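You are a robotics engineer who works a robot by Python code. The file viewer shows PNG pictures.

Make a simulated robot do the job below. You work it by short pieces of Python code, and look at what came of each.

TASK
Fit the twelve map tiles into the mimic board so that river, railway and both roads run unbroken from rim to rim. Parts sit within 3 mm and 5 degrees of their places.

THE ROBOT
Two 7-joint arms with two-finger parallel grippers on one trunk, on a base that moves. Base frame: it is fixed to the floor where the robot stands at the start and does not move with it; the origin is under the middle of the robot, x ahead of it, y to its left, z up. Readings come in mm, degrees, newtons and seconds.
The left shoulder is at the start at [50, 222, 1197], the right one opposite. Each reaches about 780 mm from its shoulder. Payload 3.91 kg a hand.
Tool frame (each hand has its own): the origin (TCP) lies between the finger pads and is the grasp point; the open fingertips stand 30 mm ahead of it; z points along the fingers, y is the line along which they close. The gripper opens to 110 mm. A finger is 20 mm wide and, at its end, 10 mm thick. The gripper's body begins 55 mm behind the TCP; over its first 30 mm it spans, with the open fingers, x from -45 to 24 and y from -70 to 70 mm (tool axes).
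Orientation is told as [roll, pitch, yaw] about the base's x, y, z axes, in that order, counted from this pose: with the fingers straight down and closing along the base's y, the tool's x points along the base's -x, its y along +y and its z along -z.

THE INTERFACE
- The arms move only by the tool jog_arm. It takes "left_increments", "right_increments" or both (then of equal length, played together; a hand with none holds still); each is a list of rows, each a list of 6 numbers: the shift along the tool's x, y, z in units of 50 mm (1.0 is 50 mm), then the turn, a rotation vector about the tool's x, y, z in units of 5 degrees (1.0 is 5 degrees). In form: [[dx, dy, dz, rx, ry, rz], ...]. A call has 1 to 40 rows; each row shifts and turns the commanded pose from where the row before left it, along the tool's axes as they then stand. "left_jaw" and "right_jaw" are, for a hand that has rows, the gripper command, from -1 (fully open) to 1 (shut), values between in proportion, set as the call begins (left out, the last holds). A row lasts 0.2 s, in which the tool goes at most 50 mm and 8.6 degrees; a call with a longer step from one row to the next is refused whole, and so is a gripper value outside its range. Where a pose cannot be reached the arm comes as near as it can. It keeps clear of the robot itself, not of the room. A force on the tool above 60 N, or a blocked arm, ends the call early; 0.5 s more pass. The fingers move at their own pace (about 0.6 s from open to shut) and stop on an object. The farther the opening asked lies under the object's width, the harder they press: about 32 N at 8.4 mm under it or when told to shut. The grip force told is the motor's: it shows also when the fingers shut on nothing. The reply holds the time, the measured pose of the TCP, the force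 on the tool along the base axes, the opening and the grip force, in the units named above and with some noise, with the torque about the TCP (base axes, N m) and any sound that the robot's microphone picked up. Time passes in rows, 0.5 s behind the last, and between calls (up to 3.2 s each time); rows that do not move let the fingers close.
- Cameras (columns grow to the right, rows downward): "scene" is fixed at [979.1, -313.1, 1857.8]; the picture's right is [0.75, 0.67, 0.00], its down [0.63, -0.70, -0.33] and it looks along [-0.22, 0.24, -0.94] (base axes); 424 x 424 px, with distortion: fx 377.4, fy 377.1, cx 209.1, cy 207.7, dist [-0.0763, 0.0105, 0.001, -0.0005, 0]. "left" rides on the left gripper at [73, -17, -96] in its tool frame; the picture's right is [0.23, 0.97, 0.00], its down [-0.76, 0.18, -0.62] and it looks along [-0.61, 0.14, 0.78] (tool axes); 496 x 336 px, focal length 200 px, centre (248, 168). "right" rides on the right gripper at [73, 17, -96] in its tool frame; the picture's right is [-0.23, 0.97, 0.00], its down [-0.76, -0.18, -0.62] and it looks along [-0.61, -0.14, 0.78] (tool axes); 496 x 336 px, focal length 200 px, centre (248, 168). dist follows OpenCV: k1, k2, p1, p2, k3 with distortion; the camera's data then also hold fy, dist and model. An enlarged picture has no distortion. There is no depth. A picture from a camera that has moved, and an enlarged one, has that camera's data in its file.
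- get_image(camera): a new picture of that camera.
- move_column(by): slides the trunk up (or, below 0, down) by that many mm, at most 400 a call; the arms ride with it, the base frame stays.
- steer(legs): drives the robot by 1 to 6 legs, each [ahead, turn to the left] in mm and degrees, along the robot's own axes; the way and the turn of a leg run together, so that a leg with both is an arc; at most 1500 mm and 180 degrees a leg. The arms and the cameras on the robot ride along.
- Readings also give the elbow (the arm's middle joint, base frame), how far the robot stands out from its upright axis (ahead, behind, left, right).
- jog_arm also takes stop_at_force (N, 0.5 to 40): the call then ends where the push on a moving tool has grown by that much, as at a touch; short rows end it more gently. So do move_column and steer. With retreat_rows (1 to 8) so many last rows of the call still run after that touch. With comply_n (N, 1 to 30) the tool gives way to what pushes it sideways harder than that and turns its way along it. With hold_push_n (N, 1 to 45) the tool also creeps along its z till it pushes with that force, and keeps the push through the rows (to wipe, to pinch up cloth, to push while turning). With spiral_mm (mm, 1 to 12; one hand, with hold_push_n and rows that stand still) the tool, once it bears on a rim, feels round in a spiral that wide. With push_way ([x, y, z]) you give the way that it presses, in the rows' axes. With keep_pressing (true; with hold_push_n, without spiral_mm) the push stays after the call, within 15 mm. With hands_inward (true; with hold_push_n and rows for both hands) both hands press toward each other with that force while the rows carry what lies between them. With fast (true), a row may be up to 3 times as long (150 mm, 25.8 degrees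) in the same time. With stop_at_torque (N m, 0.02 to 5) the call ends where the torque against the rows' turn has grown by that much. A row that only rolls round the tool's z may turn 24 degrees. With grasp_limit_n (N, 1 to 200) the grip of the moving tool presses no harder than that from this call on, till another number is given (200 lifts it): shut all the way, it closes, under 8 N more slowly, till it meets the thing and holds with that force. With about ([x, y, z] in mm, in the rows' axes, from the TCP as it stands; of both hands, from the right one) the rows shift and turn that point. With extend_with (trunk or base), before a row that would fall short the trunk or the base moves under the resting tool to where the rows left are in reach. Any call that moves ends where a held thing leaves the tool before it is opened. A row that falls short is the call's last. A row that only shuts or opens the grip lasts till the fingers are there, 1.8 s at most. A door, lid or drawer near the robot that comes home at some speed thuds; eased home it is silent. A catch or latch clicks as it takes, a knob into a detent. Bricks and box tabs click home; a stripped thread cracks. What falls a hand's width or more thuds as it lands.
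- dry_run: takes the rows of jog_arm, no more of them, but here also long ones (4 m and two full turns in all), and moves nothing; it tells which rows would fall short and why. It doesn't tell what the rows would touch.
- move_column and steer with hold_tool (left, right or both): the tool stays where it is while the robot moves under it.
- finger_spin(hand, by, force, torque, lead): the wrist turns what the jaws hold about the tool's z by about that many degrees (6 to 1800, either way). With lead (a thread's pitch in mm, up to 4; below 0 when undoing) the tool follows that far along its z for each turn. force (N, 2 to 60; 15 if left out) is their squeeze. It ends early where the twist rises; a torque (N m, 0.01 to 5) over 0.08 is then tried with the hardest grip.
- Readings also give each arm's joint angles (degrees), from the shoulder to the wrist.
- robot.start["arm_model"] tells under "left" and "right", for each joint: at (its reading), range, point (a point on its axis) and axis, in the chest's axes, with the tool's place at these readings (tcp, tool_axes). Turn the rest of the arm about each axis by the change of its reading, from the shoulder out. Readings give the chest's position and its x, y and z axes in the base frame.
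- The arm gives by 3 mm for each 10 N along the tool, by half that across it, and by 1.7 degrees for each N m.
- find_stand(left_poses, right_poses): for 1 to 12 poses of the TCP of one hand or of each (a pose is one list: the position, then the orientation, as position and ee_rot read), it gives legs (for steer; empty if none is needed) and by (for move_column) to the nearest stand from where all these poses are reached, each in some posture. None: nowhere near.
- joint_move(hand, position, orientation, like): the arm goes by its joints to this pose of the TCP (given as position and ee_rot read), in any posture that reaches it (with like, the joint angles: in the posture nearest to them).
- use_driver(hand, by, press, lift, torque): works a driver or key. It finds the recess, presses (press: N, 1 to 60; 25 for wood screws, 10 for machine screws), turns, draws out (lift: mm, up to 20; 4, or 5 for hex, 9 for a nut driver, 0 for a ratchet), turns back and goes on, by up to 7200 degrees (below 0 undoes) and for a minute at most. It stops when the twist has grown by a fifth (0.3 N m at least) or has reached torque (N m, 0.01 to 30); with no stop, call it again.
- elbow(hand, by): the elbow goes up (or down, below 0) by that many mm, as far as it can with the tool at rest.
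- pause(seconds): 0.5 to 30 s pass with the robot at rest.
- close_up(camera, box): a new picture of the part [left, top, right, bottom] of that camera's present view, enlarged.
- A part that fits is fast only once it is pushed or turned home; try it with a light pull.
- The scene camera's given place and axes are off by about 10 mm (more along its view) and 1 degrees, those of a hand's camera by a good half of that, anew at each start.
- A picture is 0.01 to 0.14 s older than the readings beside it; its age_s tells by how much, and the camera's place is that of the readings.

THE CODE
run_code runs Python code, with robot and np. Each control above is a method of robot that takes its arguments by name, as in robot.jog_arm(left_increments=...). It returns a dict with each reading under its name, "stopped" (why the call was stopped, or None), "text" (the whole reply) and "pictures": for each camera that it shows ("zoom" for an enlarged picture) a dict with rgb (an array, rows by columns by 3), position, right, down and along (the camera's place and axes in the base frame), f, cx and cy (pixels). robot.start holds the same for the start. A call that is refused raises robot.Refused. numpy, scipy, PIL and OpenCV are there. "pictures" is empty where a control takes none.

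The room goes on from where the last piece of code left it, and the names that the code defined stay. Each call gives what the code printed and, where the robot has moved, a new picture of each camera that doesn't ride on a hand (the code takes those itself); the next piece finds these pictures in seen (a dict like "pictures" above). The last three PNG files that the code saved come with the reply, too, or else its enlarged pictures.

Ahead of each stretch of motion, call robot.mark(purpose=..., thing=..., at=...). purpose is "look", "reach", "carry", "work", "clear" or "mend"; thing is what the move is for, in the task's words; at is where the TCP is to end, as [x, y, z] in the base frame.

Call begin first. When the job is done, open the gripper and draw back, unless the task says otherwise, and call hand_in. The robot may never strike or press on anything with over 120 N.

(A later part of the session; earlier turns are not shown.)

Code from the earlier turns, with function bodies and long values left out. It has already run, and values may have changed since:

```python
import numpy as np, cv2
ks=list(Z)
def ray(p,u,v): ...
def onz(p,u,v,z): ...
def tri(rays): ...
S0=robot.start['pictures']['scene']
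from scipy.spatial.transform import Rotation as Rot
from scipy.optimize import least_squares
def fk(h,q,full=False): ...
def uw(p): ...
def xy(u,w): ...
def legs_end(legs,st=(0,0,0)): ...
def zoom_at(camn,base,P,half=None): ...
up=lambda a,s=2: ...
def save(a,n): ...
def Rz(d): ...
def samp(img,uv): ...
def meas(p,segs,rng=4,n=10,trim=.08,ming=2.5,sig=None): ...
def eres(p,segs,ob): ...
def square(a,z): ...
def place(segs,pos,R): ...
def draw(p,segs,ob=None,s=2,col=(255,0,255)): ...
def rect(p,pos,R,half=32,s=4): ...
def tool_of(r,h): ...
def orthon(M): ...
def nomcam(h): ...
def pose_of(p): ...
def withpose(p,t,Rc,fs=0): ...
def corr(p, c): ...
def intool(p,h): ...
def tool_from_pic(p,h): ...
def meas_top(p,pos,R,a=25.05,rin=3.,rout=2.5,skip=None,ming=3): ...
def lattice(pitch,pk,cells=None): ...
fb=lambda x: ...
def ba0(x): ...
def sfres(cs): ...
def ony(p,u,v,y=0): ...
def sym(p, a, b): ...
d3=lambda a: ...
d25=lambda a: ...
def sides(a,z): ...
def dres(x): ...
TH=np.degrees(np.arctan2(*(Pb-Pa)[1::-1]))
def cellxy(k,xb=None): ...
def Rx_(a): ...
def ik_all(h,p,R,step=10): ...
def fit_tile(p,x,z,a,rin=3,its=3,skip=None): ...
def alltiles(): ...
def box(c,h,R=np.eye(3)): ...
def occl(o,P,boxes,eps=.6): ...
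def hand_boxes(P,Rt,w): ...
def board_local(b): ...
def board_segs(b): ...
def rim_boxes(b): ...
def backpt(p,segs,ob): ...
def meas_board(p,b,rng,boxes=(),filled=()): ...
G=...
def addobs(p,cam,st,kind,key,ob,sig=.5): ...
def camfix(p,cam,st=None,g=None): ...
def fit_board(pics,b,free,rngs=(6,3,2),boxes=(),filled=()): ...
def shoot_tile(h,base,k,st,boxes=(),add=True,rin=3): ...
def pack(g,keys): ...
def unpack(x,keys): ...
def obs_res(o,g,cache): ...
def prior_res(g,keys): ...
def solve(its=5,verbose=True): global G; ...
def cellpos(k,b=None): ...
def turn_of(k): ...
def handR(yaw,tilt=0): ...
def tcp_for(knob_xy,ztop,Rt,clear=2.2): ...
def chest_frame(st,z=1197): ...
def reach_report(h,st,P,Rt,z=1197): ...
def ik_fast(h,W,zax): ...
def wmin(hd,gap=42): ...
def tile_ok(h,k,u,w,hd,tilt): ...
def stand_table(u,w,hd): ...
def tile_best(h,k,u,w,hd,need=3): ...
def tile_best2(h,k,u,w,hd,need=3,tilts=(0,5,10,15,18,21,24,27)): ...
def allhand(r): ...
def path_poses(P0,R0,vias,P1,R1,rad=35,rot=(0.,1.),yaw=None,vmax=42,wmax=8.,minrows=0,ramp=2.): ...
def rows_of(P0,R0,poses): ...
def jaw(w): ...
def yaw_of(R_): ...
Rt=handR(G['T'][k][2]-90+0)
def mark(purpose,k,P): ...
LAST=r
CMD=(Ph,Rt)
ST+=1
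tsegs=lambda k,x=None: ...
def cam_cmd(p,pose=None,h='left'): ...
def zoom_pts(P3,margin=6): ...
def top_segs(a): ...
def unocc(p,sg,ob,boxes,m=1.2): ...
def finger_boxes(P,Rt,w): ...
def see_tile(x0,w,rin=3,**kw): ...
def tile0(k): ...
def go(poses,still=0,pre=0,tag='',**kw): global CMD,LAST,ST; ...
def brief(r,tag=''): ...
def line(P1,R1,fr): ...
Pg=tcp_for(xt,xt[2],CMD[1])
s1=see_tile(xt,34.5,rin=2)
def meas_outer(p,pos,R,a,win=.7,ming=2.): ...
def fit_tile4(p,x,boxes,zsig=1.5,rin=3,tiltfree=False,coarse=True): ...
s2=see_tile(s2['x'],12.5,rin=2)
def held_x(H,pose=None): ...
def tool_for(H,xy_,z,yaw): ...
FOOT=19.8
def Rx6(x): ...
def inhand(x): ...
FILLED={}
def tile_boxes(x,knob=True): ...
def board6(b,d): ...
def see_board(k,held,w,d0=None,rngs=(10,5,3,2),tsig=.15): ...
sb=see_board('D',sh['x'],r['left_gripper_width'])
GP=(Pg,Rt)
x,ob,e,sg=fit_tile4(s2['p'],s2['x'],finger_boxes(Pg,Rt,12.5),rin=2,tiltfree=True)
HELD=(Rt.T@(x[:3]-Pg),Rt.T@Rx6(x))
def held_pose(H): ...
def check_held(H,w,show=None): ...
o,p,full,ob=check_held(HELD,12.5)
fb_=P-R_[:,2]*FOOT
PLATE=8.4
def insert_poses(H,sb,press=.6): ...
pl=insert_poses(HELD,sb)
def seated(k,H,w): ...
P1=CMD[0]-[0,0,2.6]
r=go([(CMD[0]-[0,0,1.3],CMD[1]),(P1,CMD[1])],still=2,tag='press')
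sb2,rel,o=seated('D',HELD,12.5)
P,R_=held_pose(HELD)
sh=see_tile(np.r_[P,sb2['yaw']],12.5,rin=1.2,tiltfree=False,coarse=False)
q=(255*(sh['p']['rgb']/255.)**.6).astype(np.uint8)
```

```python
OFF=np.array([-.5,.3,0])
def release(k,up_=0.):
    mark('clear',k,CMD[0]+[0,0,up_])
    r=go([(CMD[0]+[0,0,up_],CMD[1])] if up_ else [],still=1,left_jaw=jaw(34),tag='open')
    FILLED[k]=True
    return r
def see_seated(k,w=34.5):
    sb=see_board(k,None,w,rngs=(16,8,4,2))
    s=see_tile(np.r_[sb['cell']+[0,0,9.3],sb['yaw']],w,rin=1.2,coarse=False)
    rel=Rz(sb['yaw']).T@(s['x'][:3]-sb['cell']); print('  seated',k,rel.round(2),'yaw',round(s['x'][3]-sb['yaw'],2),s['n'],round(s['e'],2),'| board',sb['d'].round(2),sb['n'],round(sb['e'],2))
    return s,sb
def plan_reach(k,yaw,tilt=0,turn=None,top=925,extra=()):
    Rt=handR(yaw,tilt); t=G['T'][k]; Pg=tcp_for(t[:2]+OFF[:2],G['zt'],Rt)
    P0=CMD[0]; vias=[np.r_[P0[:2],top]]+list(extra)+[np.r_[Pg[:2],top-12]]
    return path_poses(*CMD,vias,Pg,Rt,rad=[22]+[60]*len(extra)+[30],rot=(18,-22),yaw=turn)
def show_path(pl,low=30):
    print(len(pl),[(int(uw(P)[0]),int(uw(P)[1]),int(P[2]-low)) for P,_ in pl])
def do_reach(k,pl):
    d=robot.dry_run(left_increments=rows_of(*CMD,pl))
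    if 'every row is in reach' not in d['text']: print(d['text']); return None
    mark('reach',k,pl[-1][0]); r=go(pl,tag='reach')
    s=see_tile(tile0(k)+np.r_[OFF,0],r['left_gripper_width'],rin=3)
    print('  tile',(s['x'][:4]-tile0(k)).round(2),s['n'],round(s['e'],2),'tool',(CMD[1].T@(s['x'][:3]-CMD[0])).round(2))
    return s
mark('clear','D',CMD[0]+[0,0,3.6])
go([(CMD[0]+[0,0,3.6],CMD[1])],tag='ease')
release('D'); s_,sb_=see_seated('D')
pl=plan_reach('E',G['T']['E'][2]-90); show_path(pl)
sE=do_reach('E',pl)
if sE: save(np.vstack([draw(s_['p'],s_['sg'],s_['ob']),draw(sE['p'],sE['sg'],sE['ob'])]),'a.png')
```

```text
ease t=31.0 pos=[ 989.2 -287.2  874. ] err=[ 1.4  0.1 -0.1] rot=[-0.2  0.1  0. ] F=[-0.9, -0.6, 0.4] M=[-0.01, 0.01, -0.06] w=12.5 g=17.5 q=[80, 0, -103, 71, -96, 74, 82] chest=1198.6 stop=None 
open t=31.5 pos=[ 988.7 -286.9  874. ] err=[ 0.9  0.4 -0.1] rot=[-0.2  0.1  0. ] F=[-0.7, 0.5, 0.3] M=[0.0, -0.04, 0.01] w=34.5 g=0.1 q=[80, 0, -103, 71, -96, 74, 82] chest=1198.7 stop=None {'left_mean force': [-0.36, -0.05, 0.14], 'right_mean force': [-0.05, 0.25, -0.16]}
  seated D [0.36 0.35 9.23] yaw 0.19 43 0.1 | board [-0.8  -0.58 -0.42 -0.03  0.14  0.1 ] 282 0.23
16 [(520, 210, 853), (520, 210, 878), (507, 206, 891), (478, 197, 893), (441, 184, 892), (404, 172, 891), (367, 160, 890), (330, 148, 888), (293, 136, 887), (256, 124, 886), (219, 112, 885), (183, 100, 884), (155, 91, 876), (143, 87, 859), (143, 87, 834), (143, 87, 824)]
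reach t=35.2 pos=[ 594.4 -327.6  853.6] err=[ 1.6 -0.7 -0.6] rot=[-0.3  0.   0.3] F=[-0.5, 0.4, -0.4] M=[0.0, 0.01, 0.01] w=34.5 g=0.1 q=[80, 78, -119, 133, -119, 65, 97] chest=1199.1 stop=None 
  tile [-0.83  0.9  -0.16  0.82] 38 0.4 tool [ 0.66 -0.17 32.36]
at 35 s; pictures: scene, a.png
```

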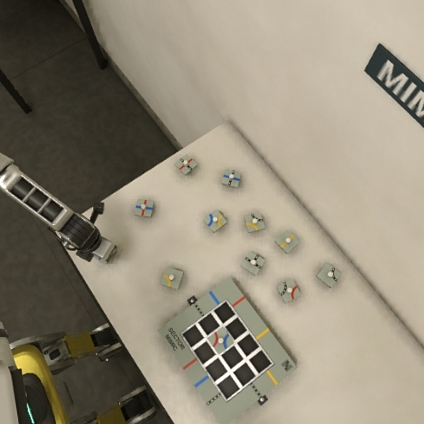

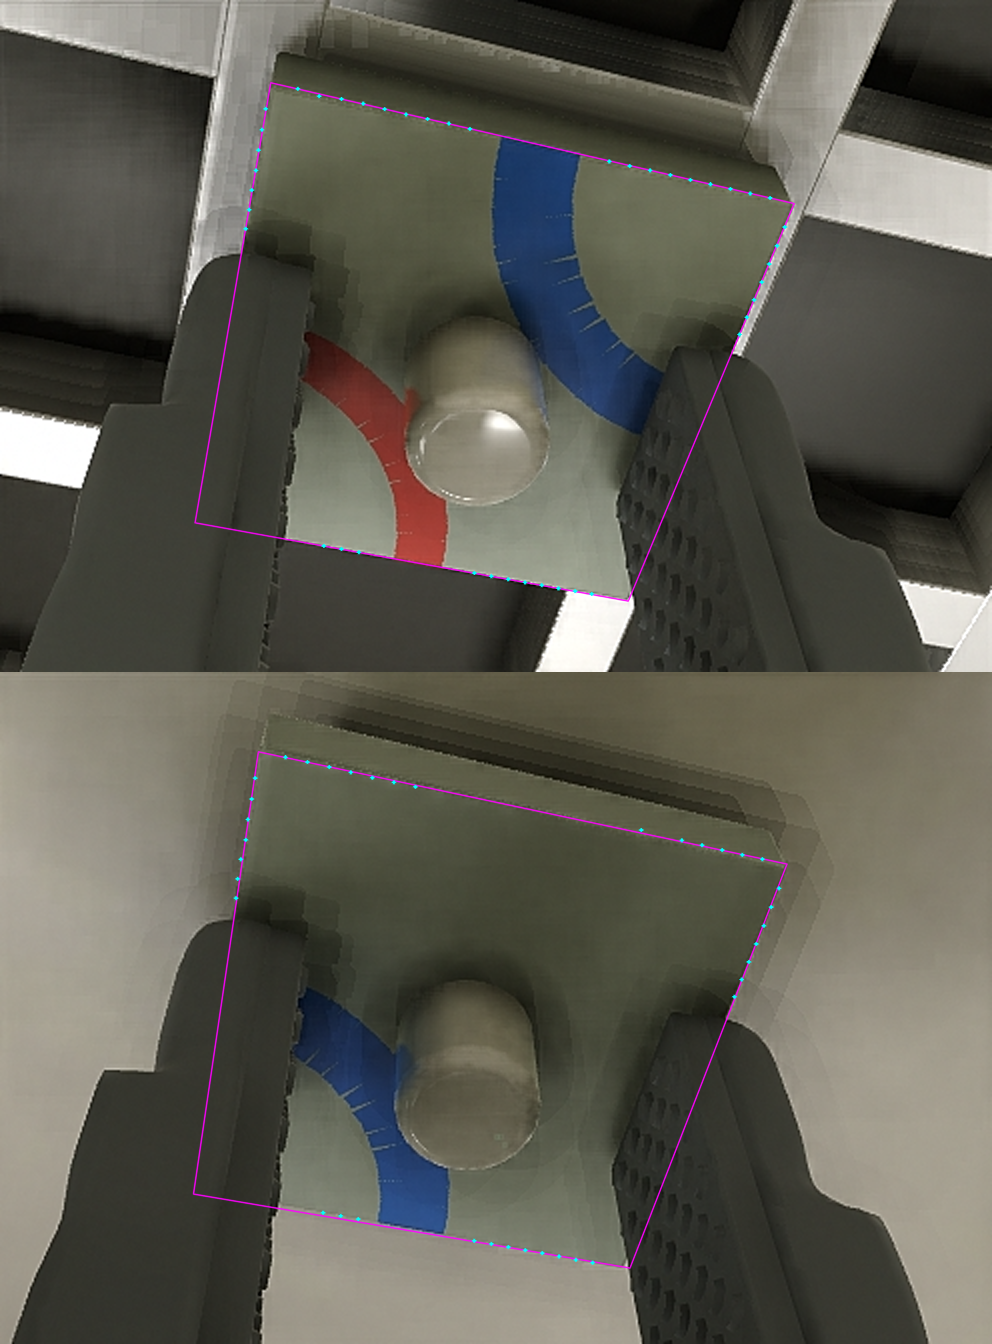

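```python
TLOW=8.0
def lower_obs(p,pos,R,a,win):
    sg=place(square(a,-TLOW),pos,R); ob=meas(p,sg,max(2.,win*p['f']/150),n=16,trim=.07,ming=3,sig=12)
    keep=[]
    for i,(nx,ny) in enumerate([(1,0),(0,1),(-1,0),(0,-1)]):
        n3=R@np.array([nx,ny,0.]); v=p['position']-(pos+n3*a)
        if (v@n3)/np.linalg.norm(v)>.14: keep.append(i)
    ob=ob[np.isin(ob[:,0],keep)].copy(); ob[:,0]+=4
    return ob
def tile_loc(a): return np.concatenate([square(a,0),square(a,-TLOW)])
for s_,pose,w_ in ((s1,GP,34.5),(s2,GP,12.5)):
    x,ob,e,sg=fit_tile4(s_['p'],s_['x'],finger_boxes(*pose,w_),rin=2,tiltfree=True)
    lo=lower_obs(s_['p'],x[:3],Rx6(x),G['ta'],.8)
    rr=least_squares(lambda t: eres(s_['p'],place(np.concatenate([square(G['ta'],0),square(G['ta'],-t[0])]),x[:3],Rx6(x)),lo),[8.],loss='cauchy',f_scale=.5); print(rr.x,len(lo),rr.fun.round(1))
```

```text
[8.35762678] 16 [-0.8 -0.3 -0.2 -0.3 -0.2 -0.1 -0.1 -0.   0.  -0.   0.2  0.2  0.3  0.3  0.1  0.5]
[8.16256484] 15 [-0.2 -0.1 -0.2  0.1 -0.1  0.  -0.1  0.1  0.1 -0.1  0.1  0.1  0.2 -0.   0.2]
at 35 s; pictures: none, as the robot has not moved
```

```python
TLOW=8.2
def fit_tile4(p,x,boxes,zsig=1.5,rin=3,tiltfree=False,coarse=True,lower=True):
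    x=np.r_[x[:4],0,0].astype(float); z0=x[2]; a=G['ta']; loc=tile_loc(a)
    ts=1.5 if tiltfree else .02
    def fitit(x,ob,fs):
        wt=np.clip(ob[:,3]/8,.25,1)
        r=least_squares(lambda x: np.r_[eres(p,place(loc,x[:3],Rx6(x)),ob)*wt,(x[2]-z0)/zsig*.5,x[4:]/ts*.5],x,loss='cauchy',f_scale=fs); return r.x,np.median(abs(r.fun[:-3]))
    bx=list(boxes)+[box(x[:3]+[0,0,7.3],[7,7,7.3])]
    for it in range(2 if coarse else 0):
        skip=lambda C: occl(p['position'],np.array([C+[dx,dy,.1] for dx,dy in ((1.5,1.5),(-1.5,1.5),(1.5,-1.5),(-1.5,-1.5))]),bx).any()
        ob=meas_top(p,x[:3],Rx6(x),a,rin=rin if it==0 else 1.2,rout=rin if it==0 else 1.2,ming=3,skip=skip)
        if len(ob)<10: return x,ob,9,loc
        x,e=fitit(x,ob,1.5)
    for win in (.9,.6,.45):
        ob=meas_outer(p,x[:3],Rx6(x),a,win)
        if lower: ob=np.r_[ob,lower_obs(p,x[:3],Rx6(x),a,win)]
        ob=unocc(p,place(loc,x[:3],Rx6(x)),ob,bx)
        if len(ob)<10: return x,ob,9,loc
        x,e=fitit(x,ob,1. if win>.8 else .5)
    return x,ob,e,place(loc,x[:3],Rx6(x))
def gam(p,g=.6): q=dict(p); q['rgb']=(255*(p['rgb']/255.)**g).astype(np.uint8); return q
def grip(k,s,tilt=False):
    global HELD,GP
    e=CMD[1].T@(s['x'][:3]-CMD[0]); dy=e[1] if abs(e[1])>.6 else 0
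    mark('reach',k,CMD[0]+CMD[1][:,1]*dy)
    r=go([(CMD[0]+CMD[1][:,1]*dy,CMD[1])] if dy else [],still=1,left_jaw=1,grasp_limit_n=22,tag='grip')
    s2=see_tile(s['x'],r['left_gripper_width'],rin=1.5,tiltfree=True,zsig=.5)
    HELD=inhand(s2['x']); GP=CMD
    print('  held',s2['x'].round(2),s2['n'],round(s2['e'],2),'tool',HELD[0].round(2))
    return s2
sE=see_tile(sE['x'],34.5,rin=1.5); print(sE['x'].round(2),sE['n'],round(sE['e'],2))
s2=grip('E',sE)
save(np.vstack([draw(gam(sE['p']),sE['sg'],sE['ob']),draw(gam(s2['p']),s2['sg'],s2['ob'])]),'a.png')
```

```text
[ 592.07 -326.06  821.98   14.29   -0.     -0.  ] 53 0.08
grip t=36.5 pos=[ 594.5 -327.7  853.4] err=[ 1.7 -0.8 -0.8] rot=[-0.3  0.   0.3] F=[0.0, -0.1, 0.2] M=[0.0, 0.02, 0.01] w=12.5 g=18.0 q=[80, 78, -119, 133, -119, 65, 97] chest=1199.1 stop=None {'left_mean force': [0.01, 0.19, 0.19], 'right_mean force': [0.09, -0.01, -0.11]}
  held [ 592.49 -325.94  822.31   14.22   -0.08    0.09] 53 0.08 tool [ 1.06 -0.08 31.85]
at 37 s; pictures: scene, a.png
```

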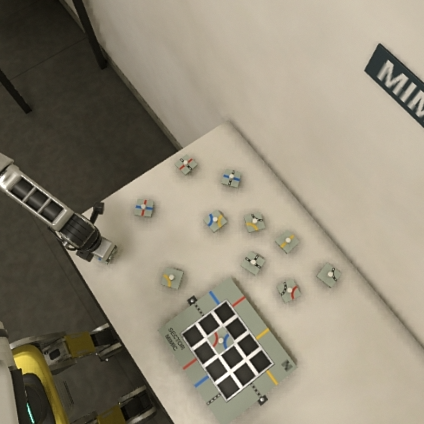

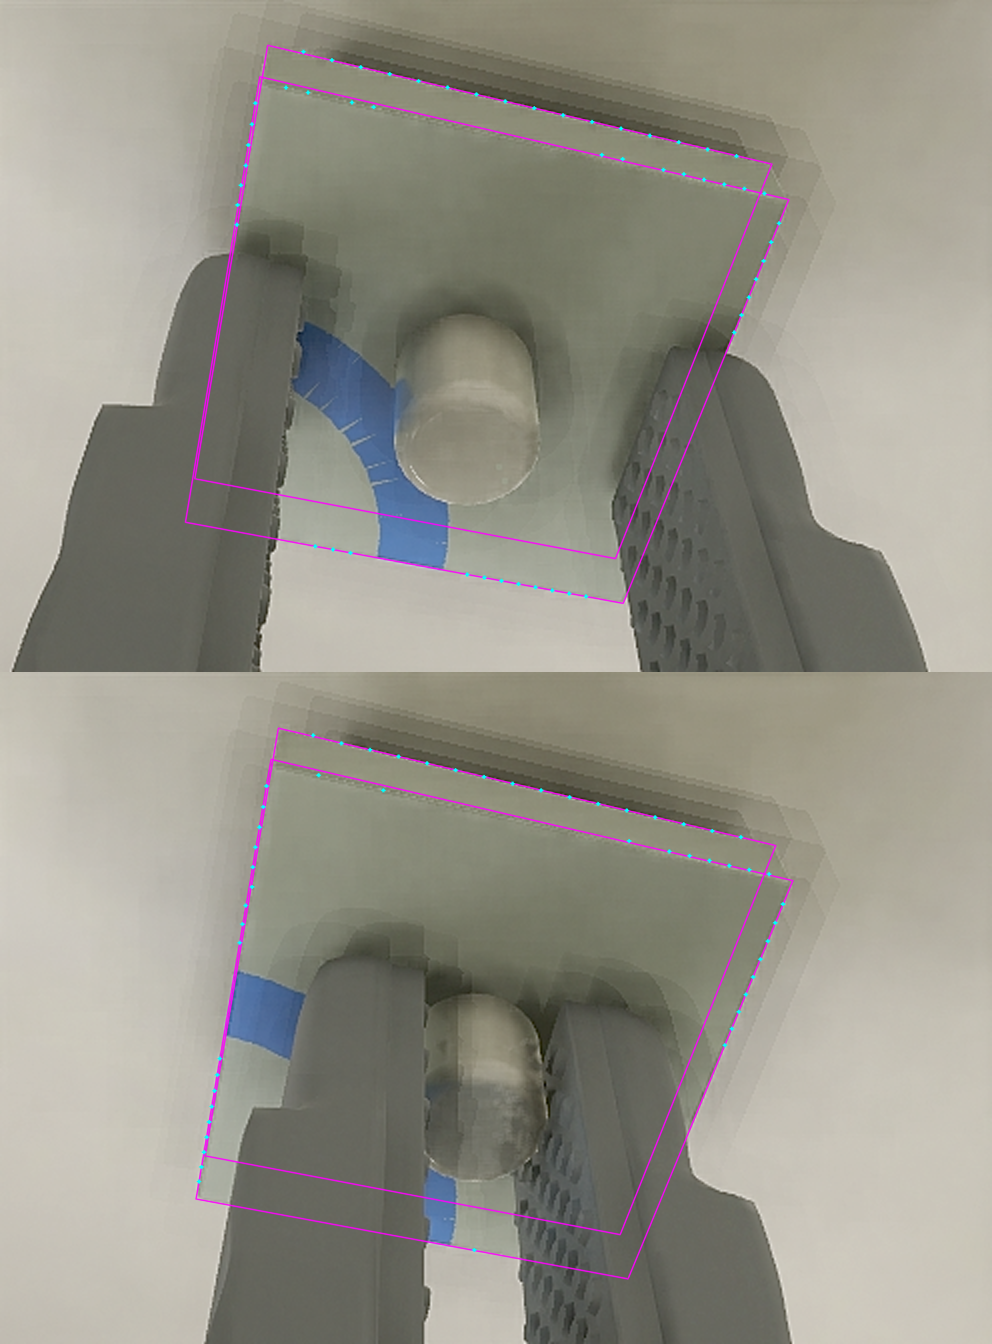

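```python
def obstacles(exclude):
    B=[]; b=G['b']
    for k in ks:
        if k==exclude: continue
        B+=tile_boxes(np.r_[cellpos(k),b[6],b[2]] if k in FILLED else tile0(k))
    o=np.array([b[0],b[1],0]); R_=Rz(b[2])
    B+=[box(o+R_@[s*121,0,822.3],[20.5,117,20],R_) for s in (-1,1)]+[box(o+R_@[0,s*96,822.3],[141,20.5,20],R_) for s in (-1,1)]+[box(o+[0,0,818],[101,76,15.5],R_),box(o+[0,0,815],[162,13,13],R_)]
    return B
def clearance(pl,exclude,H=None,w=34,skip_end=0,skip_start=0):
    B=obstacles(exclude); seq=[CMD]+list(pl); out=[]
    g=np.linspace(-1,1,7); ring=np.array([[a,b_] for a in g for b_ in g])
    pts=[np.c_[ring*[10,5]+[0,s*(w/2+5)],np.full(49,30.)] for s in (-1,1)]+[np.c_[ring*[35,72]+[-10,0],np.full(49,-55.)],np.c_[ring*[20,20]+[78,-17],np.full(49,-80.)]]
    if H is not None: pts+=[np.c_[ring*20,np.full(49,-FOOT)]@H[1].T+H[0],np.c_[ring*24.5,np.full(49,-8.3)]@H[1].T+H[0]]
    pts=np.concatenate(pts)
    for (Pa,Ra),(Pb,Rb) in zip(seq[:-1],seq[1:]):
        m=1e9
        for f in (.25,.5,.75,1):
            Q=(pts@Ra.T+Pa)*(1-f)+(pts@Rb.T+Pb)*f
            m=min(m,min(np.linalg.norm(np.maximum(abs((Q-c)@R_)-h,0),axis=1).min() for c,h,R_ in B))
        out.append(int(m))
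    return out
def plan_carry(k,turn=None,extra=(),lift=68,hover=6.5,first=None):
    b=G['b']; Ph,R2=tool_for(HELD,cellpos(k)+OFF[:2],b[3]+FOOT+hover,b[2])
    vias=[CMD[0]+[0,0,lift] if first is None else first]+list(extra)+[Ph+[0,0,35]]
    return path_poses(*CMD,vias,Ph,R2,yaw=turn,rot=(8,-24),rad=[35]+[60]*len(extra)+[20])
def do_carry(k,pl):
    global HELD
    cl=clearance(pl,k,HELD,13); print('  clear',cl)
    d=robot.dry_run(left_increments=rows_of(*CMD,pl+[(pl[-1][0]-[0,0,18],pl[-1][1])]))
    if 'every row is in reach' not in d['text'] or min(cl)<4: print(d['text']); return None
    mark('carry',k,pl[-1][0]-[0,0,17]); r=go(pl,still=1,tag='carry'); w=r['left_gripper_width']
    P,R_=held_pose(HELD); yaw=np.degrees(np.arctan2(R_[1,0],R_[0,0]))
    sh=see_tile(np.r_[P,yaw],w,rin=1.2,tiltfree=True,coarse=False,zsig=.3)
    print('  held now - before',(sh['x'][:4]-np.r_[P,yaw]).round(2),'tilt',sh['x'][4:].round(2),sh['n'],round(sh['e'],2))
    sb=see_board(k,np.r_[P,yaw],w)
    print('  board',sb['d'].round(2),sb['n'],round(sb['e'],2),'cell - tile',(sb['cell']-P).round(2),'yaw',round(sb['yaw']-yaw,2))
    save(np.vstack([draw(gam(sb['ps'][0]),sb['sg'],sb['obs'][0]),draw(gam(sh['p']),sh['sg'],sh['ob'])]),'a.png')
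    return sh,sb
pl=plan_carry('E'); o=do_carry('E',pl)
```

```text
clear [107, 107, 112, 119, 95, 65, 41, 36, 36, 30, 30, 31, 20, 21, 9, 5]
carry t=40.1 pos=[ 998.4 -238.2  890.8] err=[ 0.1  0.  -0.4] rot=[-0.1 -0.1  0.1] F=[0.0, -0.1, -0.3] M=[0.01, -0.02, 0.0] w=12.5 g=17.5 q=[82, -3, -102, 59, -91, 76, 72] chest=1195.7 stop=None 
  held now - before [ 0.04  0.05  0.1  -0.01] tilt [ 0.92 -0.03] 61 0.07
  board [ 0.57  0.23 -0.09 -0.2  -0.16  0.24] 326 0.29 cell - tile [  1.26  -0.02 -26.48] yaw -0.2
at 40 s; pictures: scene, a.png
```

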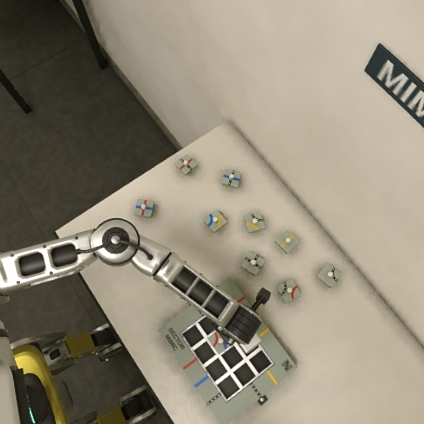

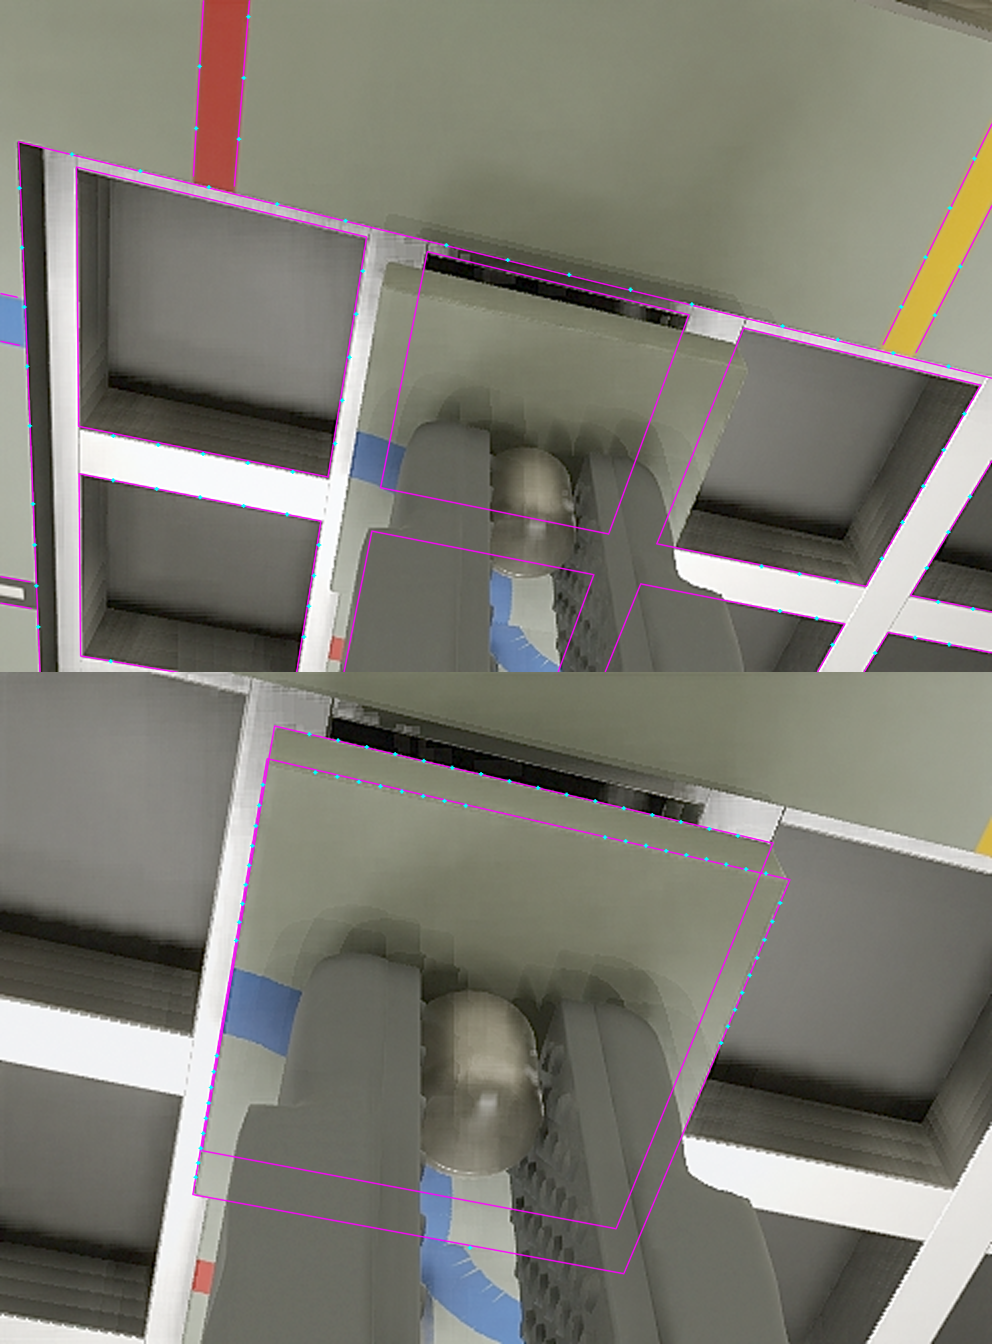

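```python
PLATE=9.25
def avg_held(sh):
    H2=inhand(sh['x']); dR=Rot.from_matrix(HELD[1].T@H2[1]).as_rotvec()
    return ((HELD[0]+H2[0])/2,HELD[1]@Rot.from_rotvec(dR/2).as_matrix())
def do_insert(k,sh,sb,avg=True):
    global HELD
    if avg and sh['e']<.25 and sh['n']>35: HELD=avg_held(sh)
    pl=insert_poses(HELD,sb,press=1.4); mark('carry',k,pl[-1][0]+[0,0,1.4])
    r=go(pl,stop_at_force=9,tag='insert')
    sb2,rel,o=seated(k,HELD,r['left_gripper_width'])
    ok=r['stopped'] is None and rel[2]<10.2 and abs(rel[:2]).max()<1
    if not ok:
        print(r['text']); save(np.vstack([draw(gam(sb2['ps'][0]),sb2['sg'],sb2['obs'][0]),up(gam(sb2['ps'][0])['rgb'])]),'a.png'); return False
    release(k,up_=float(np.clip(rel[2]-PLATE+1.4,0,2.5)))
    s_,sb_=see_seated(k); save(up(gam(sb_['ps'][0])['rgb']),'b.png')
    return True
ok=do_insert('E',*o)
if ok:
    pl=plan_reach('C',G['T']['C'][2]+180); print(clearance(pl,'C'))
    sC=do_reach('C',pl)
    if sC: save(draw(gam(sC['p']),sC['sg'],sC['ob']),'a.png')
```

```text
insert t=42.1 pos=[ 999.8 -238.8  873.9] err=[ 0.2 -0.8  1.4] rot=[0.1 0.1 0.1] F=[-0.8, 0.3, 2.4] M=[0.03, 0.09, -0.01] w=12.5 g=16.7 q=[80, -4, -103, 56, -91, 75, 70] chest=1195.8 stop=None 
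  tile in cell (u,w,top above lattice) [0.28 0.74 9.66] yaw -0.08 slip [(0, 9, -0.05), (1, 18, -0.22), (2, 18, 0.0)] board [ 0.21 -0.41 -1.87 -0.12 -0.15  0.07] 279 0.28
open t=42.6 pos=[ 999.8 -238.8  873.5] err=[ 0.2 -0.8 -0.9] rot=[0.1 0.2 0.1] F=[0.3, -0.1, -0.1] M=[-0.02, 0.0, 0.03] w=34.4 g=0.0 q=[80, -4, -103, 56, -91, 75, 70] chest=1195.7 stop=None 
  seated E [0.35 0.22 9.27] yaw 0.08 43 0.09 | board [ 0.28 -0.22  0.68 -0.12 -0.36  0.01] 224 0.27
[4, 10, 26, 35, 41, 49, 48, 52, 57, 58, 71, 87, 111, 137, 133, 128, 120]
reach t=46.3 pos=[ 583.7 -159.8  853.5] err=[-0.7 -0.2 -0.7] rot=[-0.1 -0.2  0. ] F=[-0.1, 0.2, -0.3] M=[-0.03, 0.01, 0.03] w=34.4 g=0.1 q=[83, 65, -111, 96, -96, 63, -3] chest=1200.4 stop=None 
  tile [0.19 0.92 1.2  0.03] 48 0.09 tool [ 0.92 -0.14 31.  ]
at 46 s; pictures: scene, b.png, a.png
```

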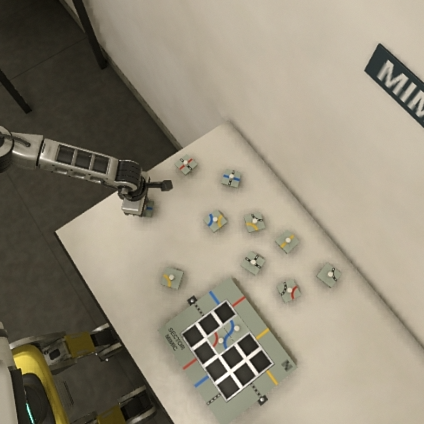

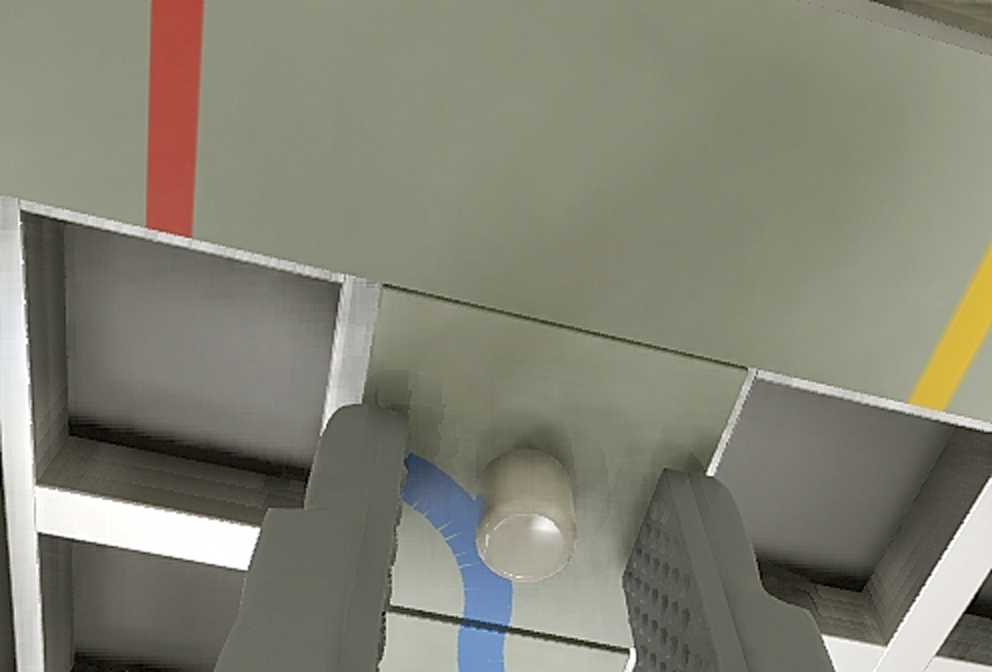

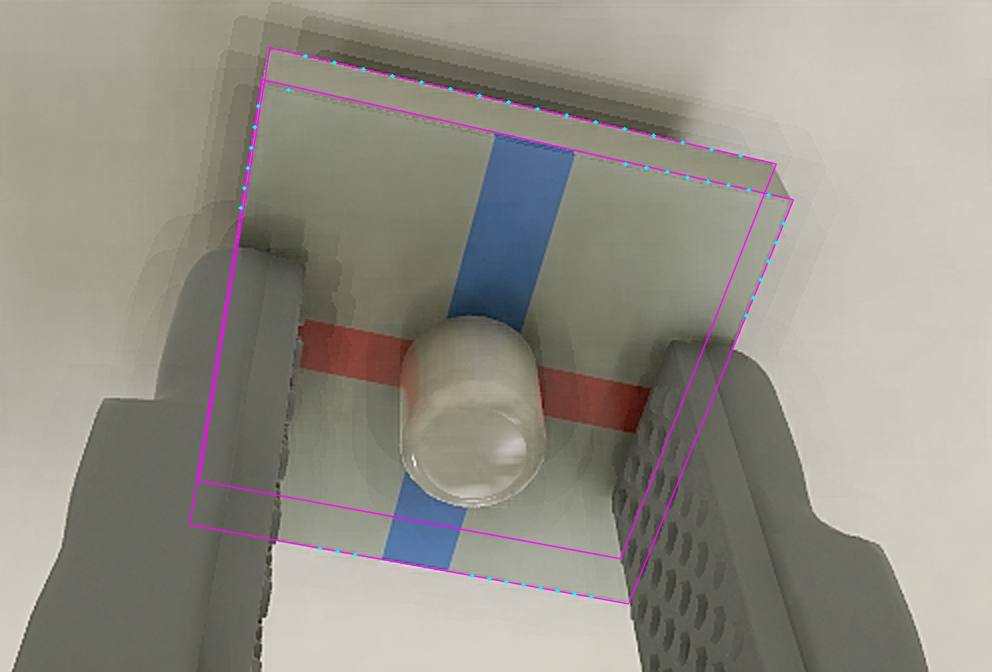

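```python
def grip(k,s,zwant=32.3):
    global HELD,GP
    s=see_tile(s['x'],34.5,rin=1.5)
    e=CMD[1].T@(s['x'][:3]-CMD[0]); d=CMD[1][:,1]*(e[1] if abs(e[1])>.6 else 0)
    low=(CMD[0]+30*CMD[1][:,2])[2]-10*abs(CMD[1][2,0])-s['x'][2]
    if not 1.4<low<3.4: d=d+[0,0,2.2-low]
    print('  before grip',e.round(2),'tip clearance',round(low,2))
    mark('reach',k,CMD[0]+d)
    r=go([(CMD[0]+d,CMD[1])] if d.any() else [],still=1,left_jaw=1,grasp_limit_n=22,tag='grip')
    s2=see_tile(s['x'],r['left_gripper_width'],rin=1.5,tiltfree=True,zsig=.5)
    HELD=inhand(s2['x']); GP=CMD
    print('  held',s2['x'].round(2),s2['n'],round(s2['e'],2),'tool',HELD[0].round(2))
    save(draw(gam(s2['p']),s2['sg'],s2['ob']),'c.png')
    s2['ok']=11<r['left_gripper_width']<14.5 and s2['e']<.3 and abs(HELD[0][1])<.7 and abs(s2['x'][4:]).max()<2
    return s2
s2=grip('C',sC)
if s2['ok']: o=do_carry('C',plan_carry('C'))
```

```text
before grip [ 0.93 -0.15 30.98] tip clearance 0.98
grip t=47.2 pos=[ 585.6 -161.   855.4] err=[ 1.2 -1.4  0. ] rot=[-0.1 -0.2  0. ] F=[-0.2, -0.2, 0.7] M=[0.0, 0.03, 0.0] w=12.8 g=18.8 q=[83, 65, -110, 96, -96, 63, -3] chest=1200.4 stop=None 
  held [ 584.76 -159.24  822.91   33.23    0.03   -0.15] 53 0.07 tool [ 0.47 -0.08 32.47]
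  clear [120, 121, 126, 128, 99, 74, 59, 47, 42, 34, 31, 31, 23, 9, 4]
carry t=50.6 pos=[ 951.2 -226.1  893.2] err=[1.9 0.5 1.4] rot=[ 0.1 -0.1  0.2] F=[0.5, 0.3, 0.2] M=[0.0, 0.02, 0.01] w=12.3 g=17.0 q=[84, 7, -104, 71, -92, 74, -16] chest=1195.6 stop=None 
  held now - before [ 0.09  0.01  0.17 -0.18] tilt [ 0.48 -0.13] 61 0.08
  board [-0.72 -0.74 -0.31 -0.25  0.09  0.25] 151 0.2 cell - tile [  0.06  -0.76 -26.24] yaw -0.25
at 51 s; pictures: scene, c.png, a.png
```

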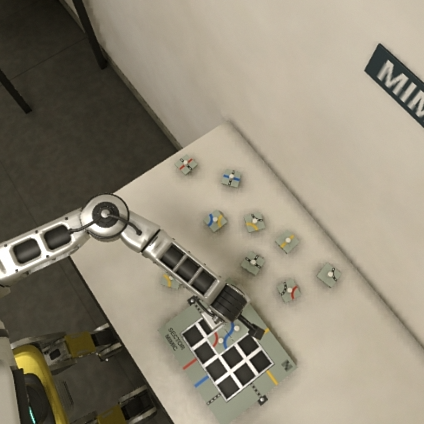

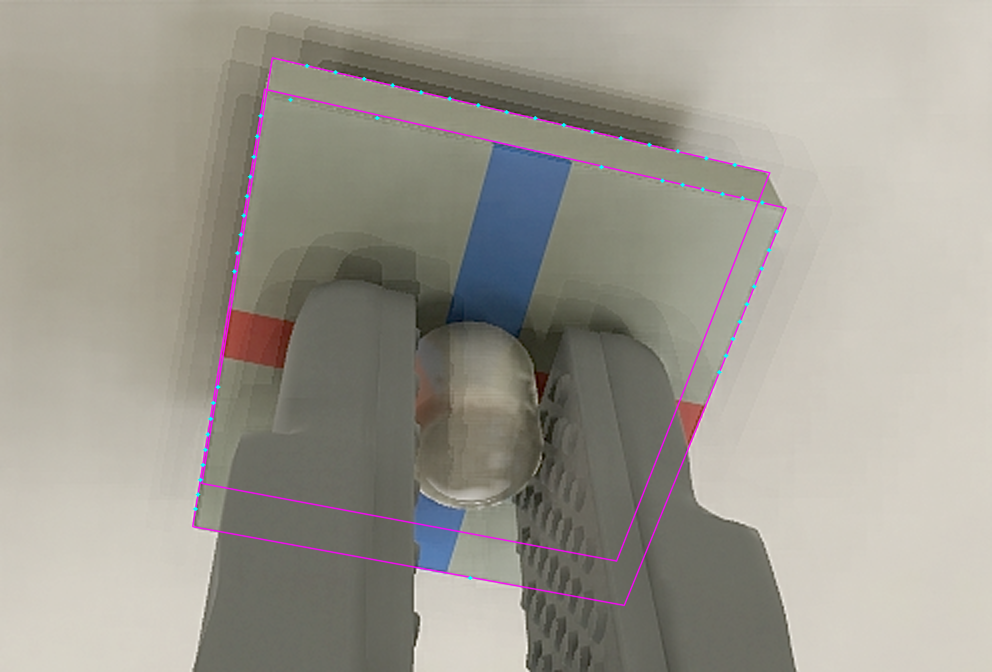

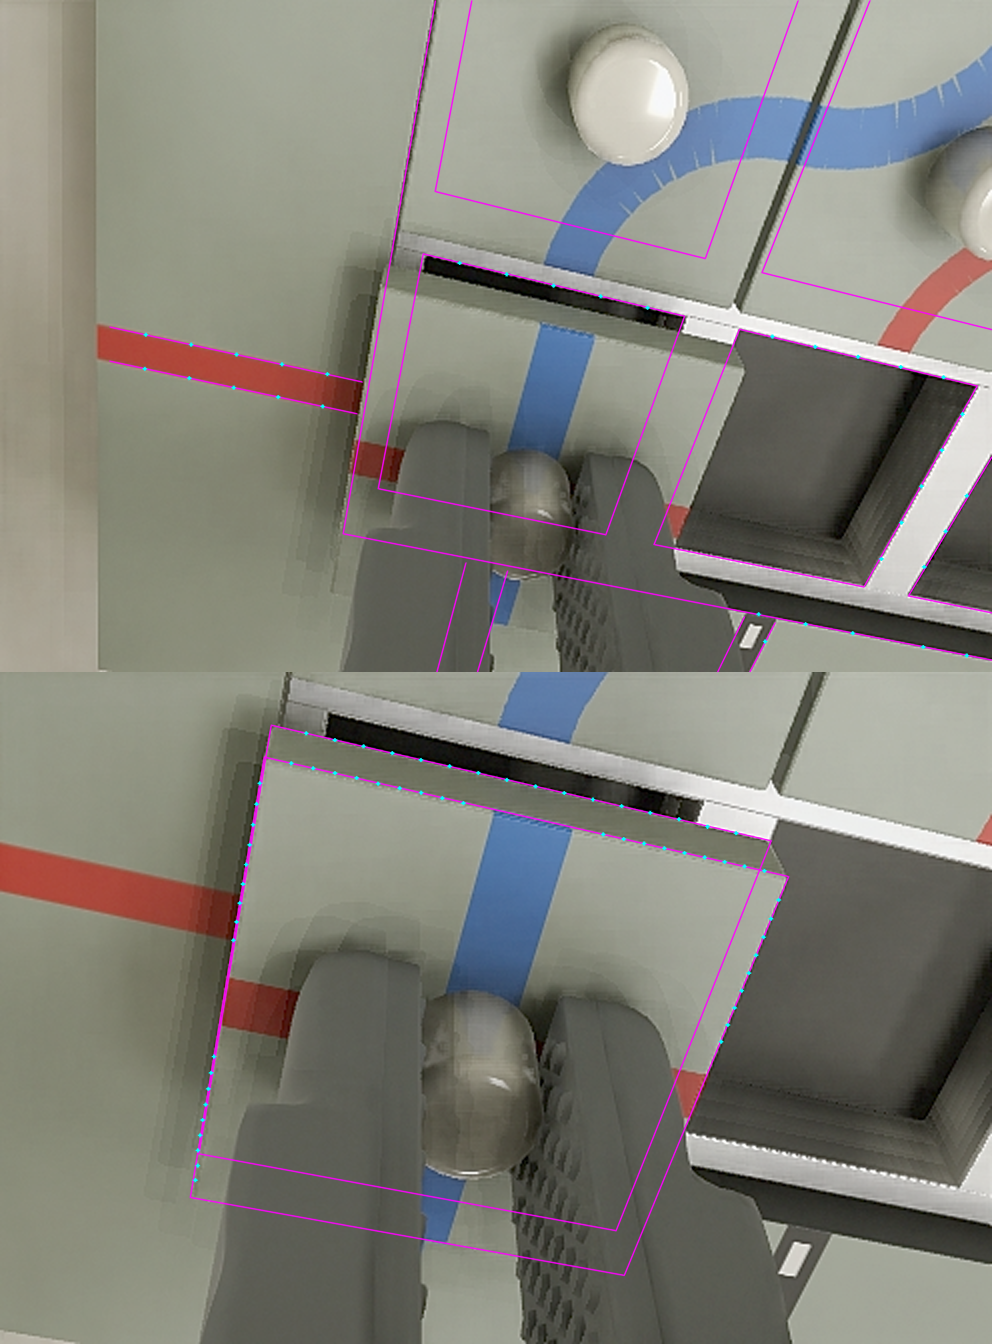

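```python
ok=do_insert('C',*o)
zq=robot.close_up(camera='scene',box=[0,304,150,424])['pictures']['zoom']; save(up(gam(zq)['rgb'],2),'a.png')
zqc=corr(zq,G['CS']); st=LAST['robot x, y, heading']; ch=np.array(LAST['chest position']); print(st,ch)
def rob2w(p): return Rz(st[2])@np.array(p,float)+[st[0],st[1],0]
OUT3=lambda z: np.array([rob2w([x,y,z]) for x,y in [(40,60),(30,120),(10,170),(-110,170),(-145,110),(-145,-110),(-110,-170),(10,-170),(30,-120),(40,-60)]])
sg=np.stack([OUT3(800),np.roll(OUT3(800),-1,0)],1)
save(draw(gam(zqc),sg),'a.png')
```

```text
insert t=52.8 pos=[ 950.8 -227.1  874.9] err=[1.5 0.1 1.5] rot=[ 0.  0. -0.] F=[-0.4, 0.3, 2.7] M=[-0.01, -0.05, 0.01] w=12.3 g=16.9 q=[82, 6, -104, 69, -92, 73, -18] chest=1195.6 stop=None 
  tile in cell (u,w,top above lattice) [-0.32 -0.56  8.61] yaw -0.14 slip [(0, 18, -0.11), (1, 18, -0.2), (3, 9, -0.02)] board [-0.14 -0.11 -1.2  -0.12  0.36  0.08] 145 0.18
open t=53.6 pos=[ 950.  -227.5  873.5] err=[ 0.7 -0.3 -0.6] rot=[ 0.  0. -0.] F=[-0.4, -0.8, 0.8] M=[0.0, -0.01, -0.04] w=34.5 g=0.1 q=[82, 6, -104, 69, -92, 73, -18] chest=1195.6 stop=None 
  seated C [-0.09 -0.48  9.09] yaw -0.12 41 0.06 | board [-0.38 -0.08  0.19  0.06  0.04  0.12] 127 0.18
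[780.0, -673.4, 69.2] [ 775.9 -675.5 1195.6]
at 54 s; pictures: scene, b.png, a.png
```

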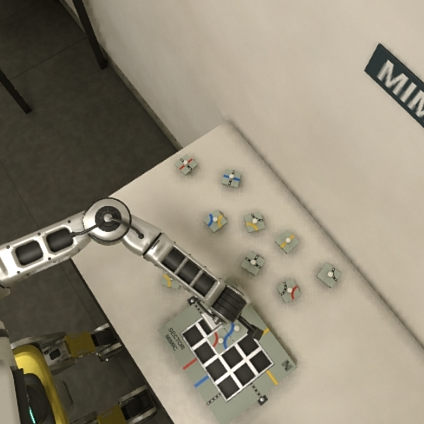

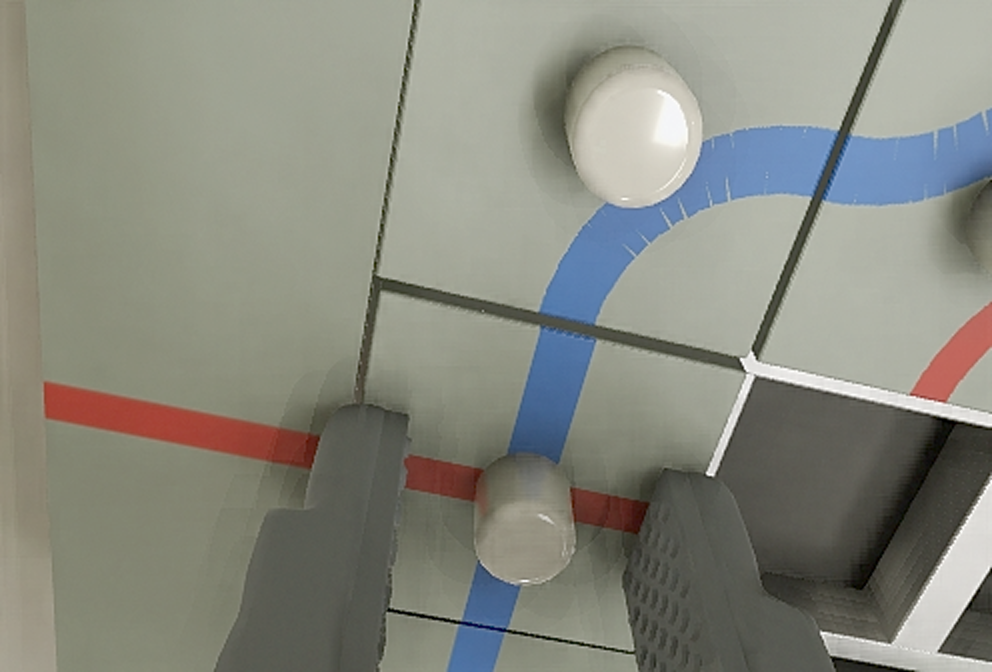

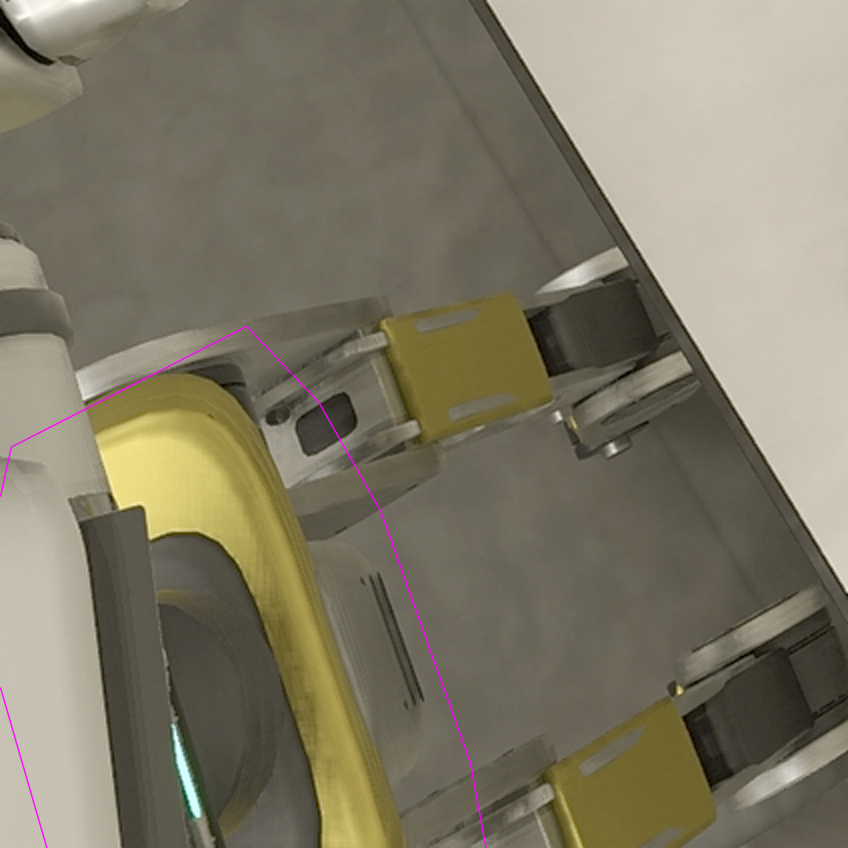

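```python
z0c=corr(dict(S0,**{}),G['CS'])
# the first enlarged picture of the robot: box [0,0,210,210]
zz0=robot.close_up(camera='scene',box=[0,0,210,210])['pictures']['zoom']; zz0c=corr(zz0,G['CS'])
def w2rob_ray(o,d): return Rz(st[2]).T@(o-[st[0],st[1],0]),Rz(st[2]).T@d
for n,a,b_ in [('outer top',(555,368),(382,322)),('inner top',(493,415),(420,444)),('outer bottom',(620,487),(514,294)),('inner bottom',(568,528),(551,400)),('thigh inner end',(487,445),(440,470))]:
    P,e=tri([ray(zz0c,a[0]/2.5,a[1]/2.5),w2rob_ray(*ray(zqc,b_[0]/2,b_[1]/2))]); print(n,P.round(),np.round(e,1))
for zt in (760,800,840):
    print(zt,[(Rz(st[2]).T@(onz(zqc,u/2,v/2,zt)-[st[0],st[1],0]))[:2].round().tolist() for u,v in [(100,370),(150,345),(200,330),(250,315),(380,297),(415,680)]])
for legs in ([[88,-16]],[[90,-17]],[[92,-14]]):
    e=legs_end(legs,st); s=(*uw(e),e[2]-TH-90); print(legs,np.round(s),round(wmin(s[2])),{k:tile_best2('left',k,*s) for k in ks if k not in FILLED})
```

```text
outer top [ 36. 157. 700.] [1.6 1.6]
inner top [ 35.  92. 705.] [1. 1.]
outer bottom [ 74. 155. 589.] [2.3 2.3]
inner bottom [ 76.  93. 598.] [1.8 1.8]
thigh inner end [ 32.  78. 680.] [1.3 1.3]
760 [[-79.0, 193.0], [-53.0, 193.0], [-28.0, 188.0], [-3.0, 183.0], [60.0, 160.0], [14.0, -15.0]]
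800 [[-61.0, 184.0], [-35.0, 184.0], [-11.0, 179.0], [13.0, 174.0], [73.0, 153.0], [29.0, -16.0]]
840 [[-42.0, 175.0], [-18.0, 175.0], [5.0, 171.0], [29.0, 166.0], [87.0, 145.0], [44.0, -17.0]]
[[88, -16]] [ 425. -127.  -24.] -129 {'A': 0, 'B': 0, 'F': 0, 'G': 0, 'H': 0, 'I': 0, 'J': 0, 'K': (24, [80]), 'L': (5, [170, 180, 190, 200, 210, 220, 230, 240, 250, 260, 270, 280, 290, 300, 310, 320, 330])}
[[90, -17]] [ 426. -125.  -25.] -131 {'A': 0, 'B': 0, 'F': 0, 'G': 0, 'H': 0, 'I': 0, 'J': 0, 'K': (21, [80]), 'L': (5, [190, 200, 210, 220, 230, 240, 250, 260, 270, 280, 290, 300, 310])}
[[92, -14]] [ 425. -122.  -22.] -123 {'A': 0, 'B': 0, 'F': 0, 'G': 0, 'H': 0, 'I': 0, 'J': 0, 'K': (24, [80]), 'L': 0}
at 54 s; pictures: 278_zoom.png
```

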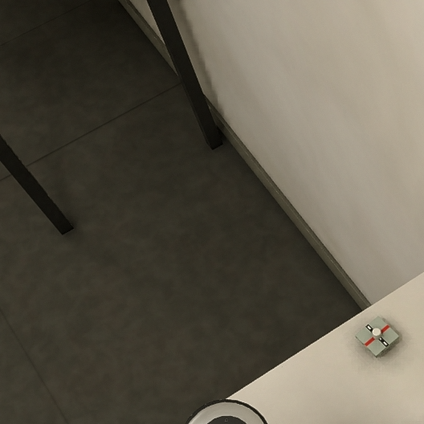

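```python
P1=CMD[0]+[-20,45,65]
pl=path_poses(*CMD,[CMD[0]+[0,0,45]],P1,Rz(22)@CMD[1],rad=20,rot=(20,-1e-3)); print(clearance(pl,None))
mark('clear','C',P1); go(pl,tag='up')
st=LAST['robot x, y, heading']; legs=[[85,-17]]; e=legs_end(legs,st)
at=Rz(e[2]-st[2])@(CMD[0]-[st[0],st[1],0])+[e[0],e[1],0]
mark('reach','K',at)
ch0=np.array(LAST['chest position']); 
r=robot.steer(legs=legs,stop_at_force=15); LAST=r; ST+=1
print(r['text']); st2=r['robot x, y, heading']; print(uw(st2), st2[2]-TH-90)
Pn=Rz(st2[2]-st[2])@(CMD[0]-[st[0],st[1],0])+[st2[0],st2[1],0]; print(Pn,tool_of(r,'left')[0])
zq=robot.close_up(camera='scene',box=[0,284,170,424])['pictures']['zoom']; save(up(gam(zq)['rgb'],2),'a.png')
```

```text
[3, 9, 21, 30, 39, 45, 51]
up t=55.3 pos=[ 930.5 -183.3  940.2] err=[ 1.2 -1.1  1.1] rot=[ 0.  -0.2  0.2] F=[0.4, -0.6, 0.1] M=[0.02, 0.02, -0.02] w=34.5 g=0.0 q=[88, 11, -100, 68, -88, 79, -2] chest=1195.6 stop=None 
time_s: 59.5
left_position: [1048.4, -171.3, 940.5]
left_ee_rot: [0.1, 0.1, 178.5]
left_ft_force: [0.9, 0.4, -0.2]
left_ft_torque: [0.01, 0.04, 0.01]
left_gripper_width: 34.5
left_grasp_force: 0.0
left_joint angles: [88.0, 10.5, -100.3, 67.9, -87.7, 79.3, -2.3]
left_elbow: [768.2, -197.4, 1180.9]
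right_position: [1277.0, -534.9, 1021.8]
right_ee_rot: [0.0, 0.0, 58.1]
right_ft_force: [-0.3, 0.3, -0.5]
right_ft_torque: [-0.03, -0.02, 0.0]
right_gripper_width: 109.9
right_grasp_force: 0.0
right_joint angles: [59.5, 85.4, -55.1, 124.1, -89.4, 95.1, -142.1]
right_elbow: [1287.9, -822.3, 1186.8]
trunk travel left (down, up): [-438.0, 44.0]
robot x, y, heading: [800.4, -628.6, 58.1]
stands out: [593.0, 293.0, 325.0, 581.0]
chest position: [801.1, -624.7, 1197.1]
chest axes: [[0.5285, 0.8489, 0.0], [-0.8489, 0.5285, 0.0], [0.0, 0.0, 1.0]]
stops so far: 1
stopped in leg 1: the robot was blocked (the scanner: something stands in the base's way); the commanded pose is now the measured one
[ 410.52357435 -162.58466798] -19.57471846842212
[1041.49860393 -175.37104151  939.12097585] [1048.4 -171.3  940.5]
at 59 s; pictures: scene, a.png
```

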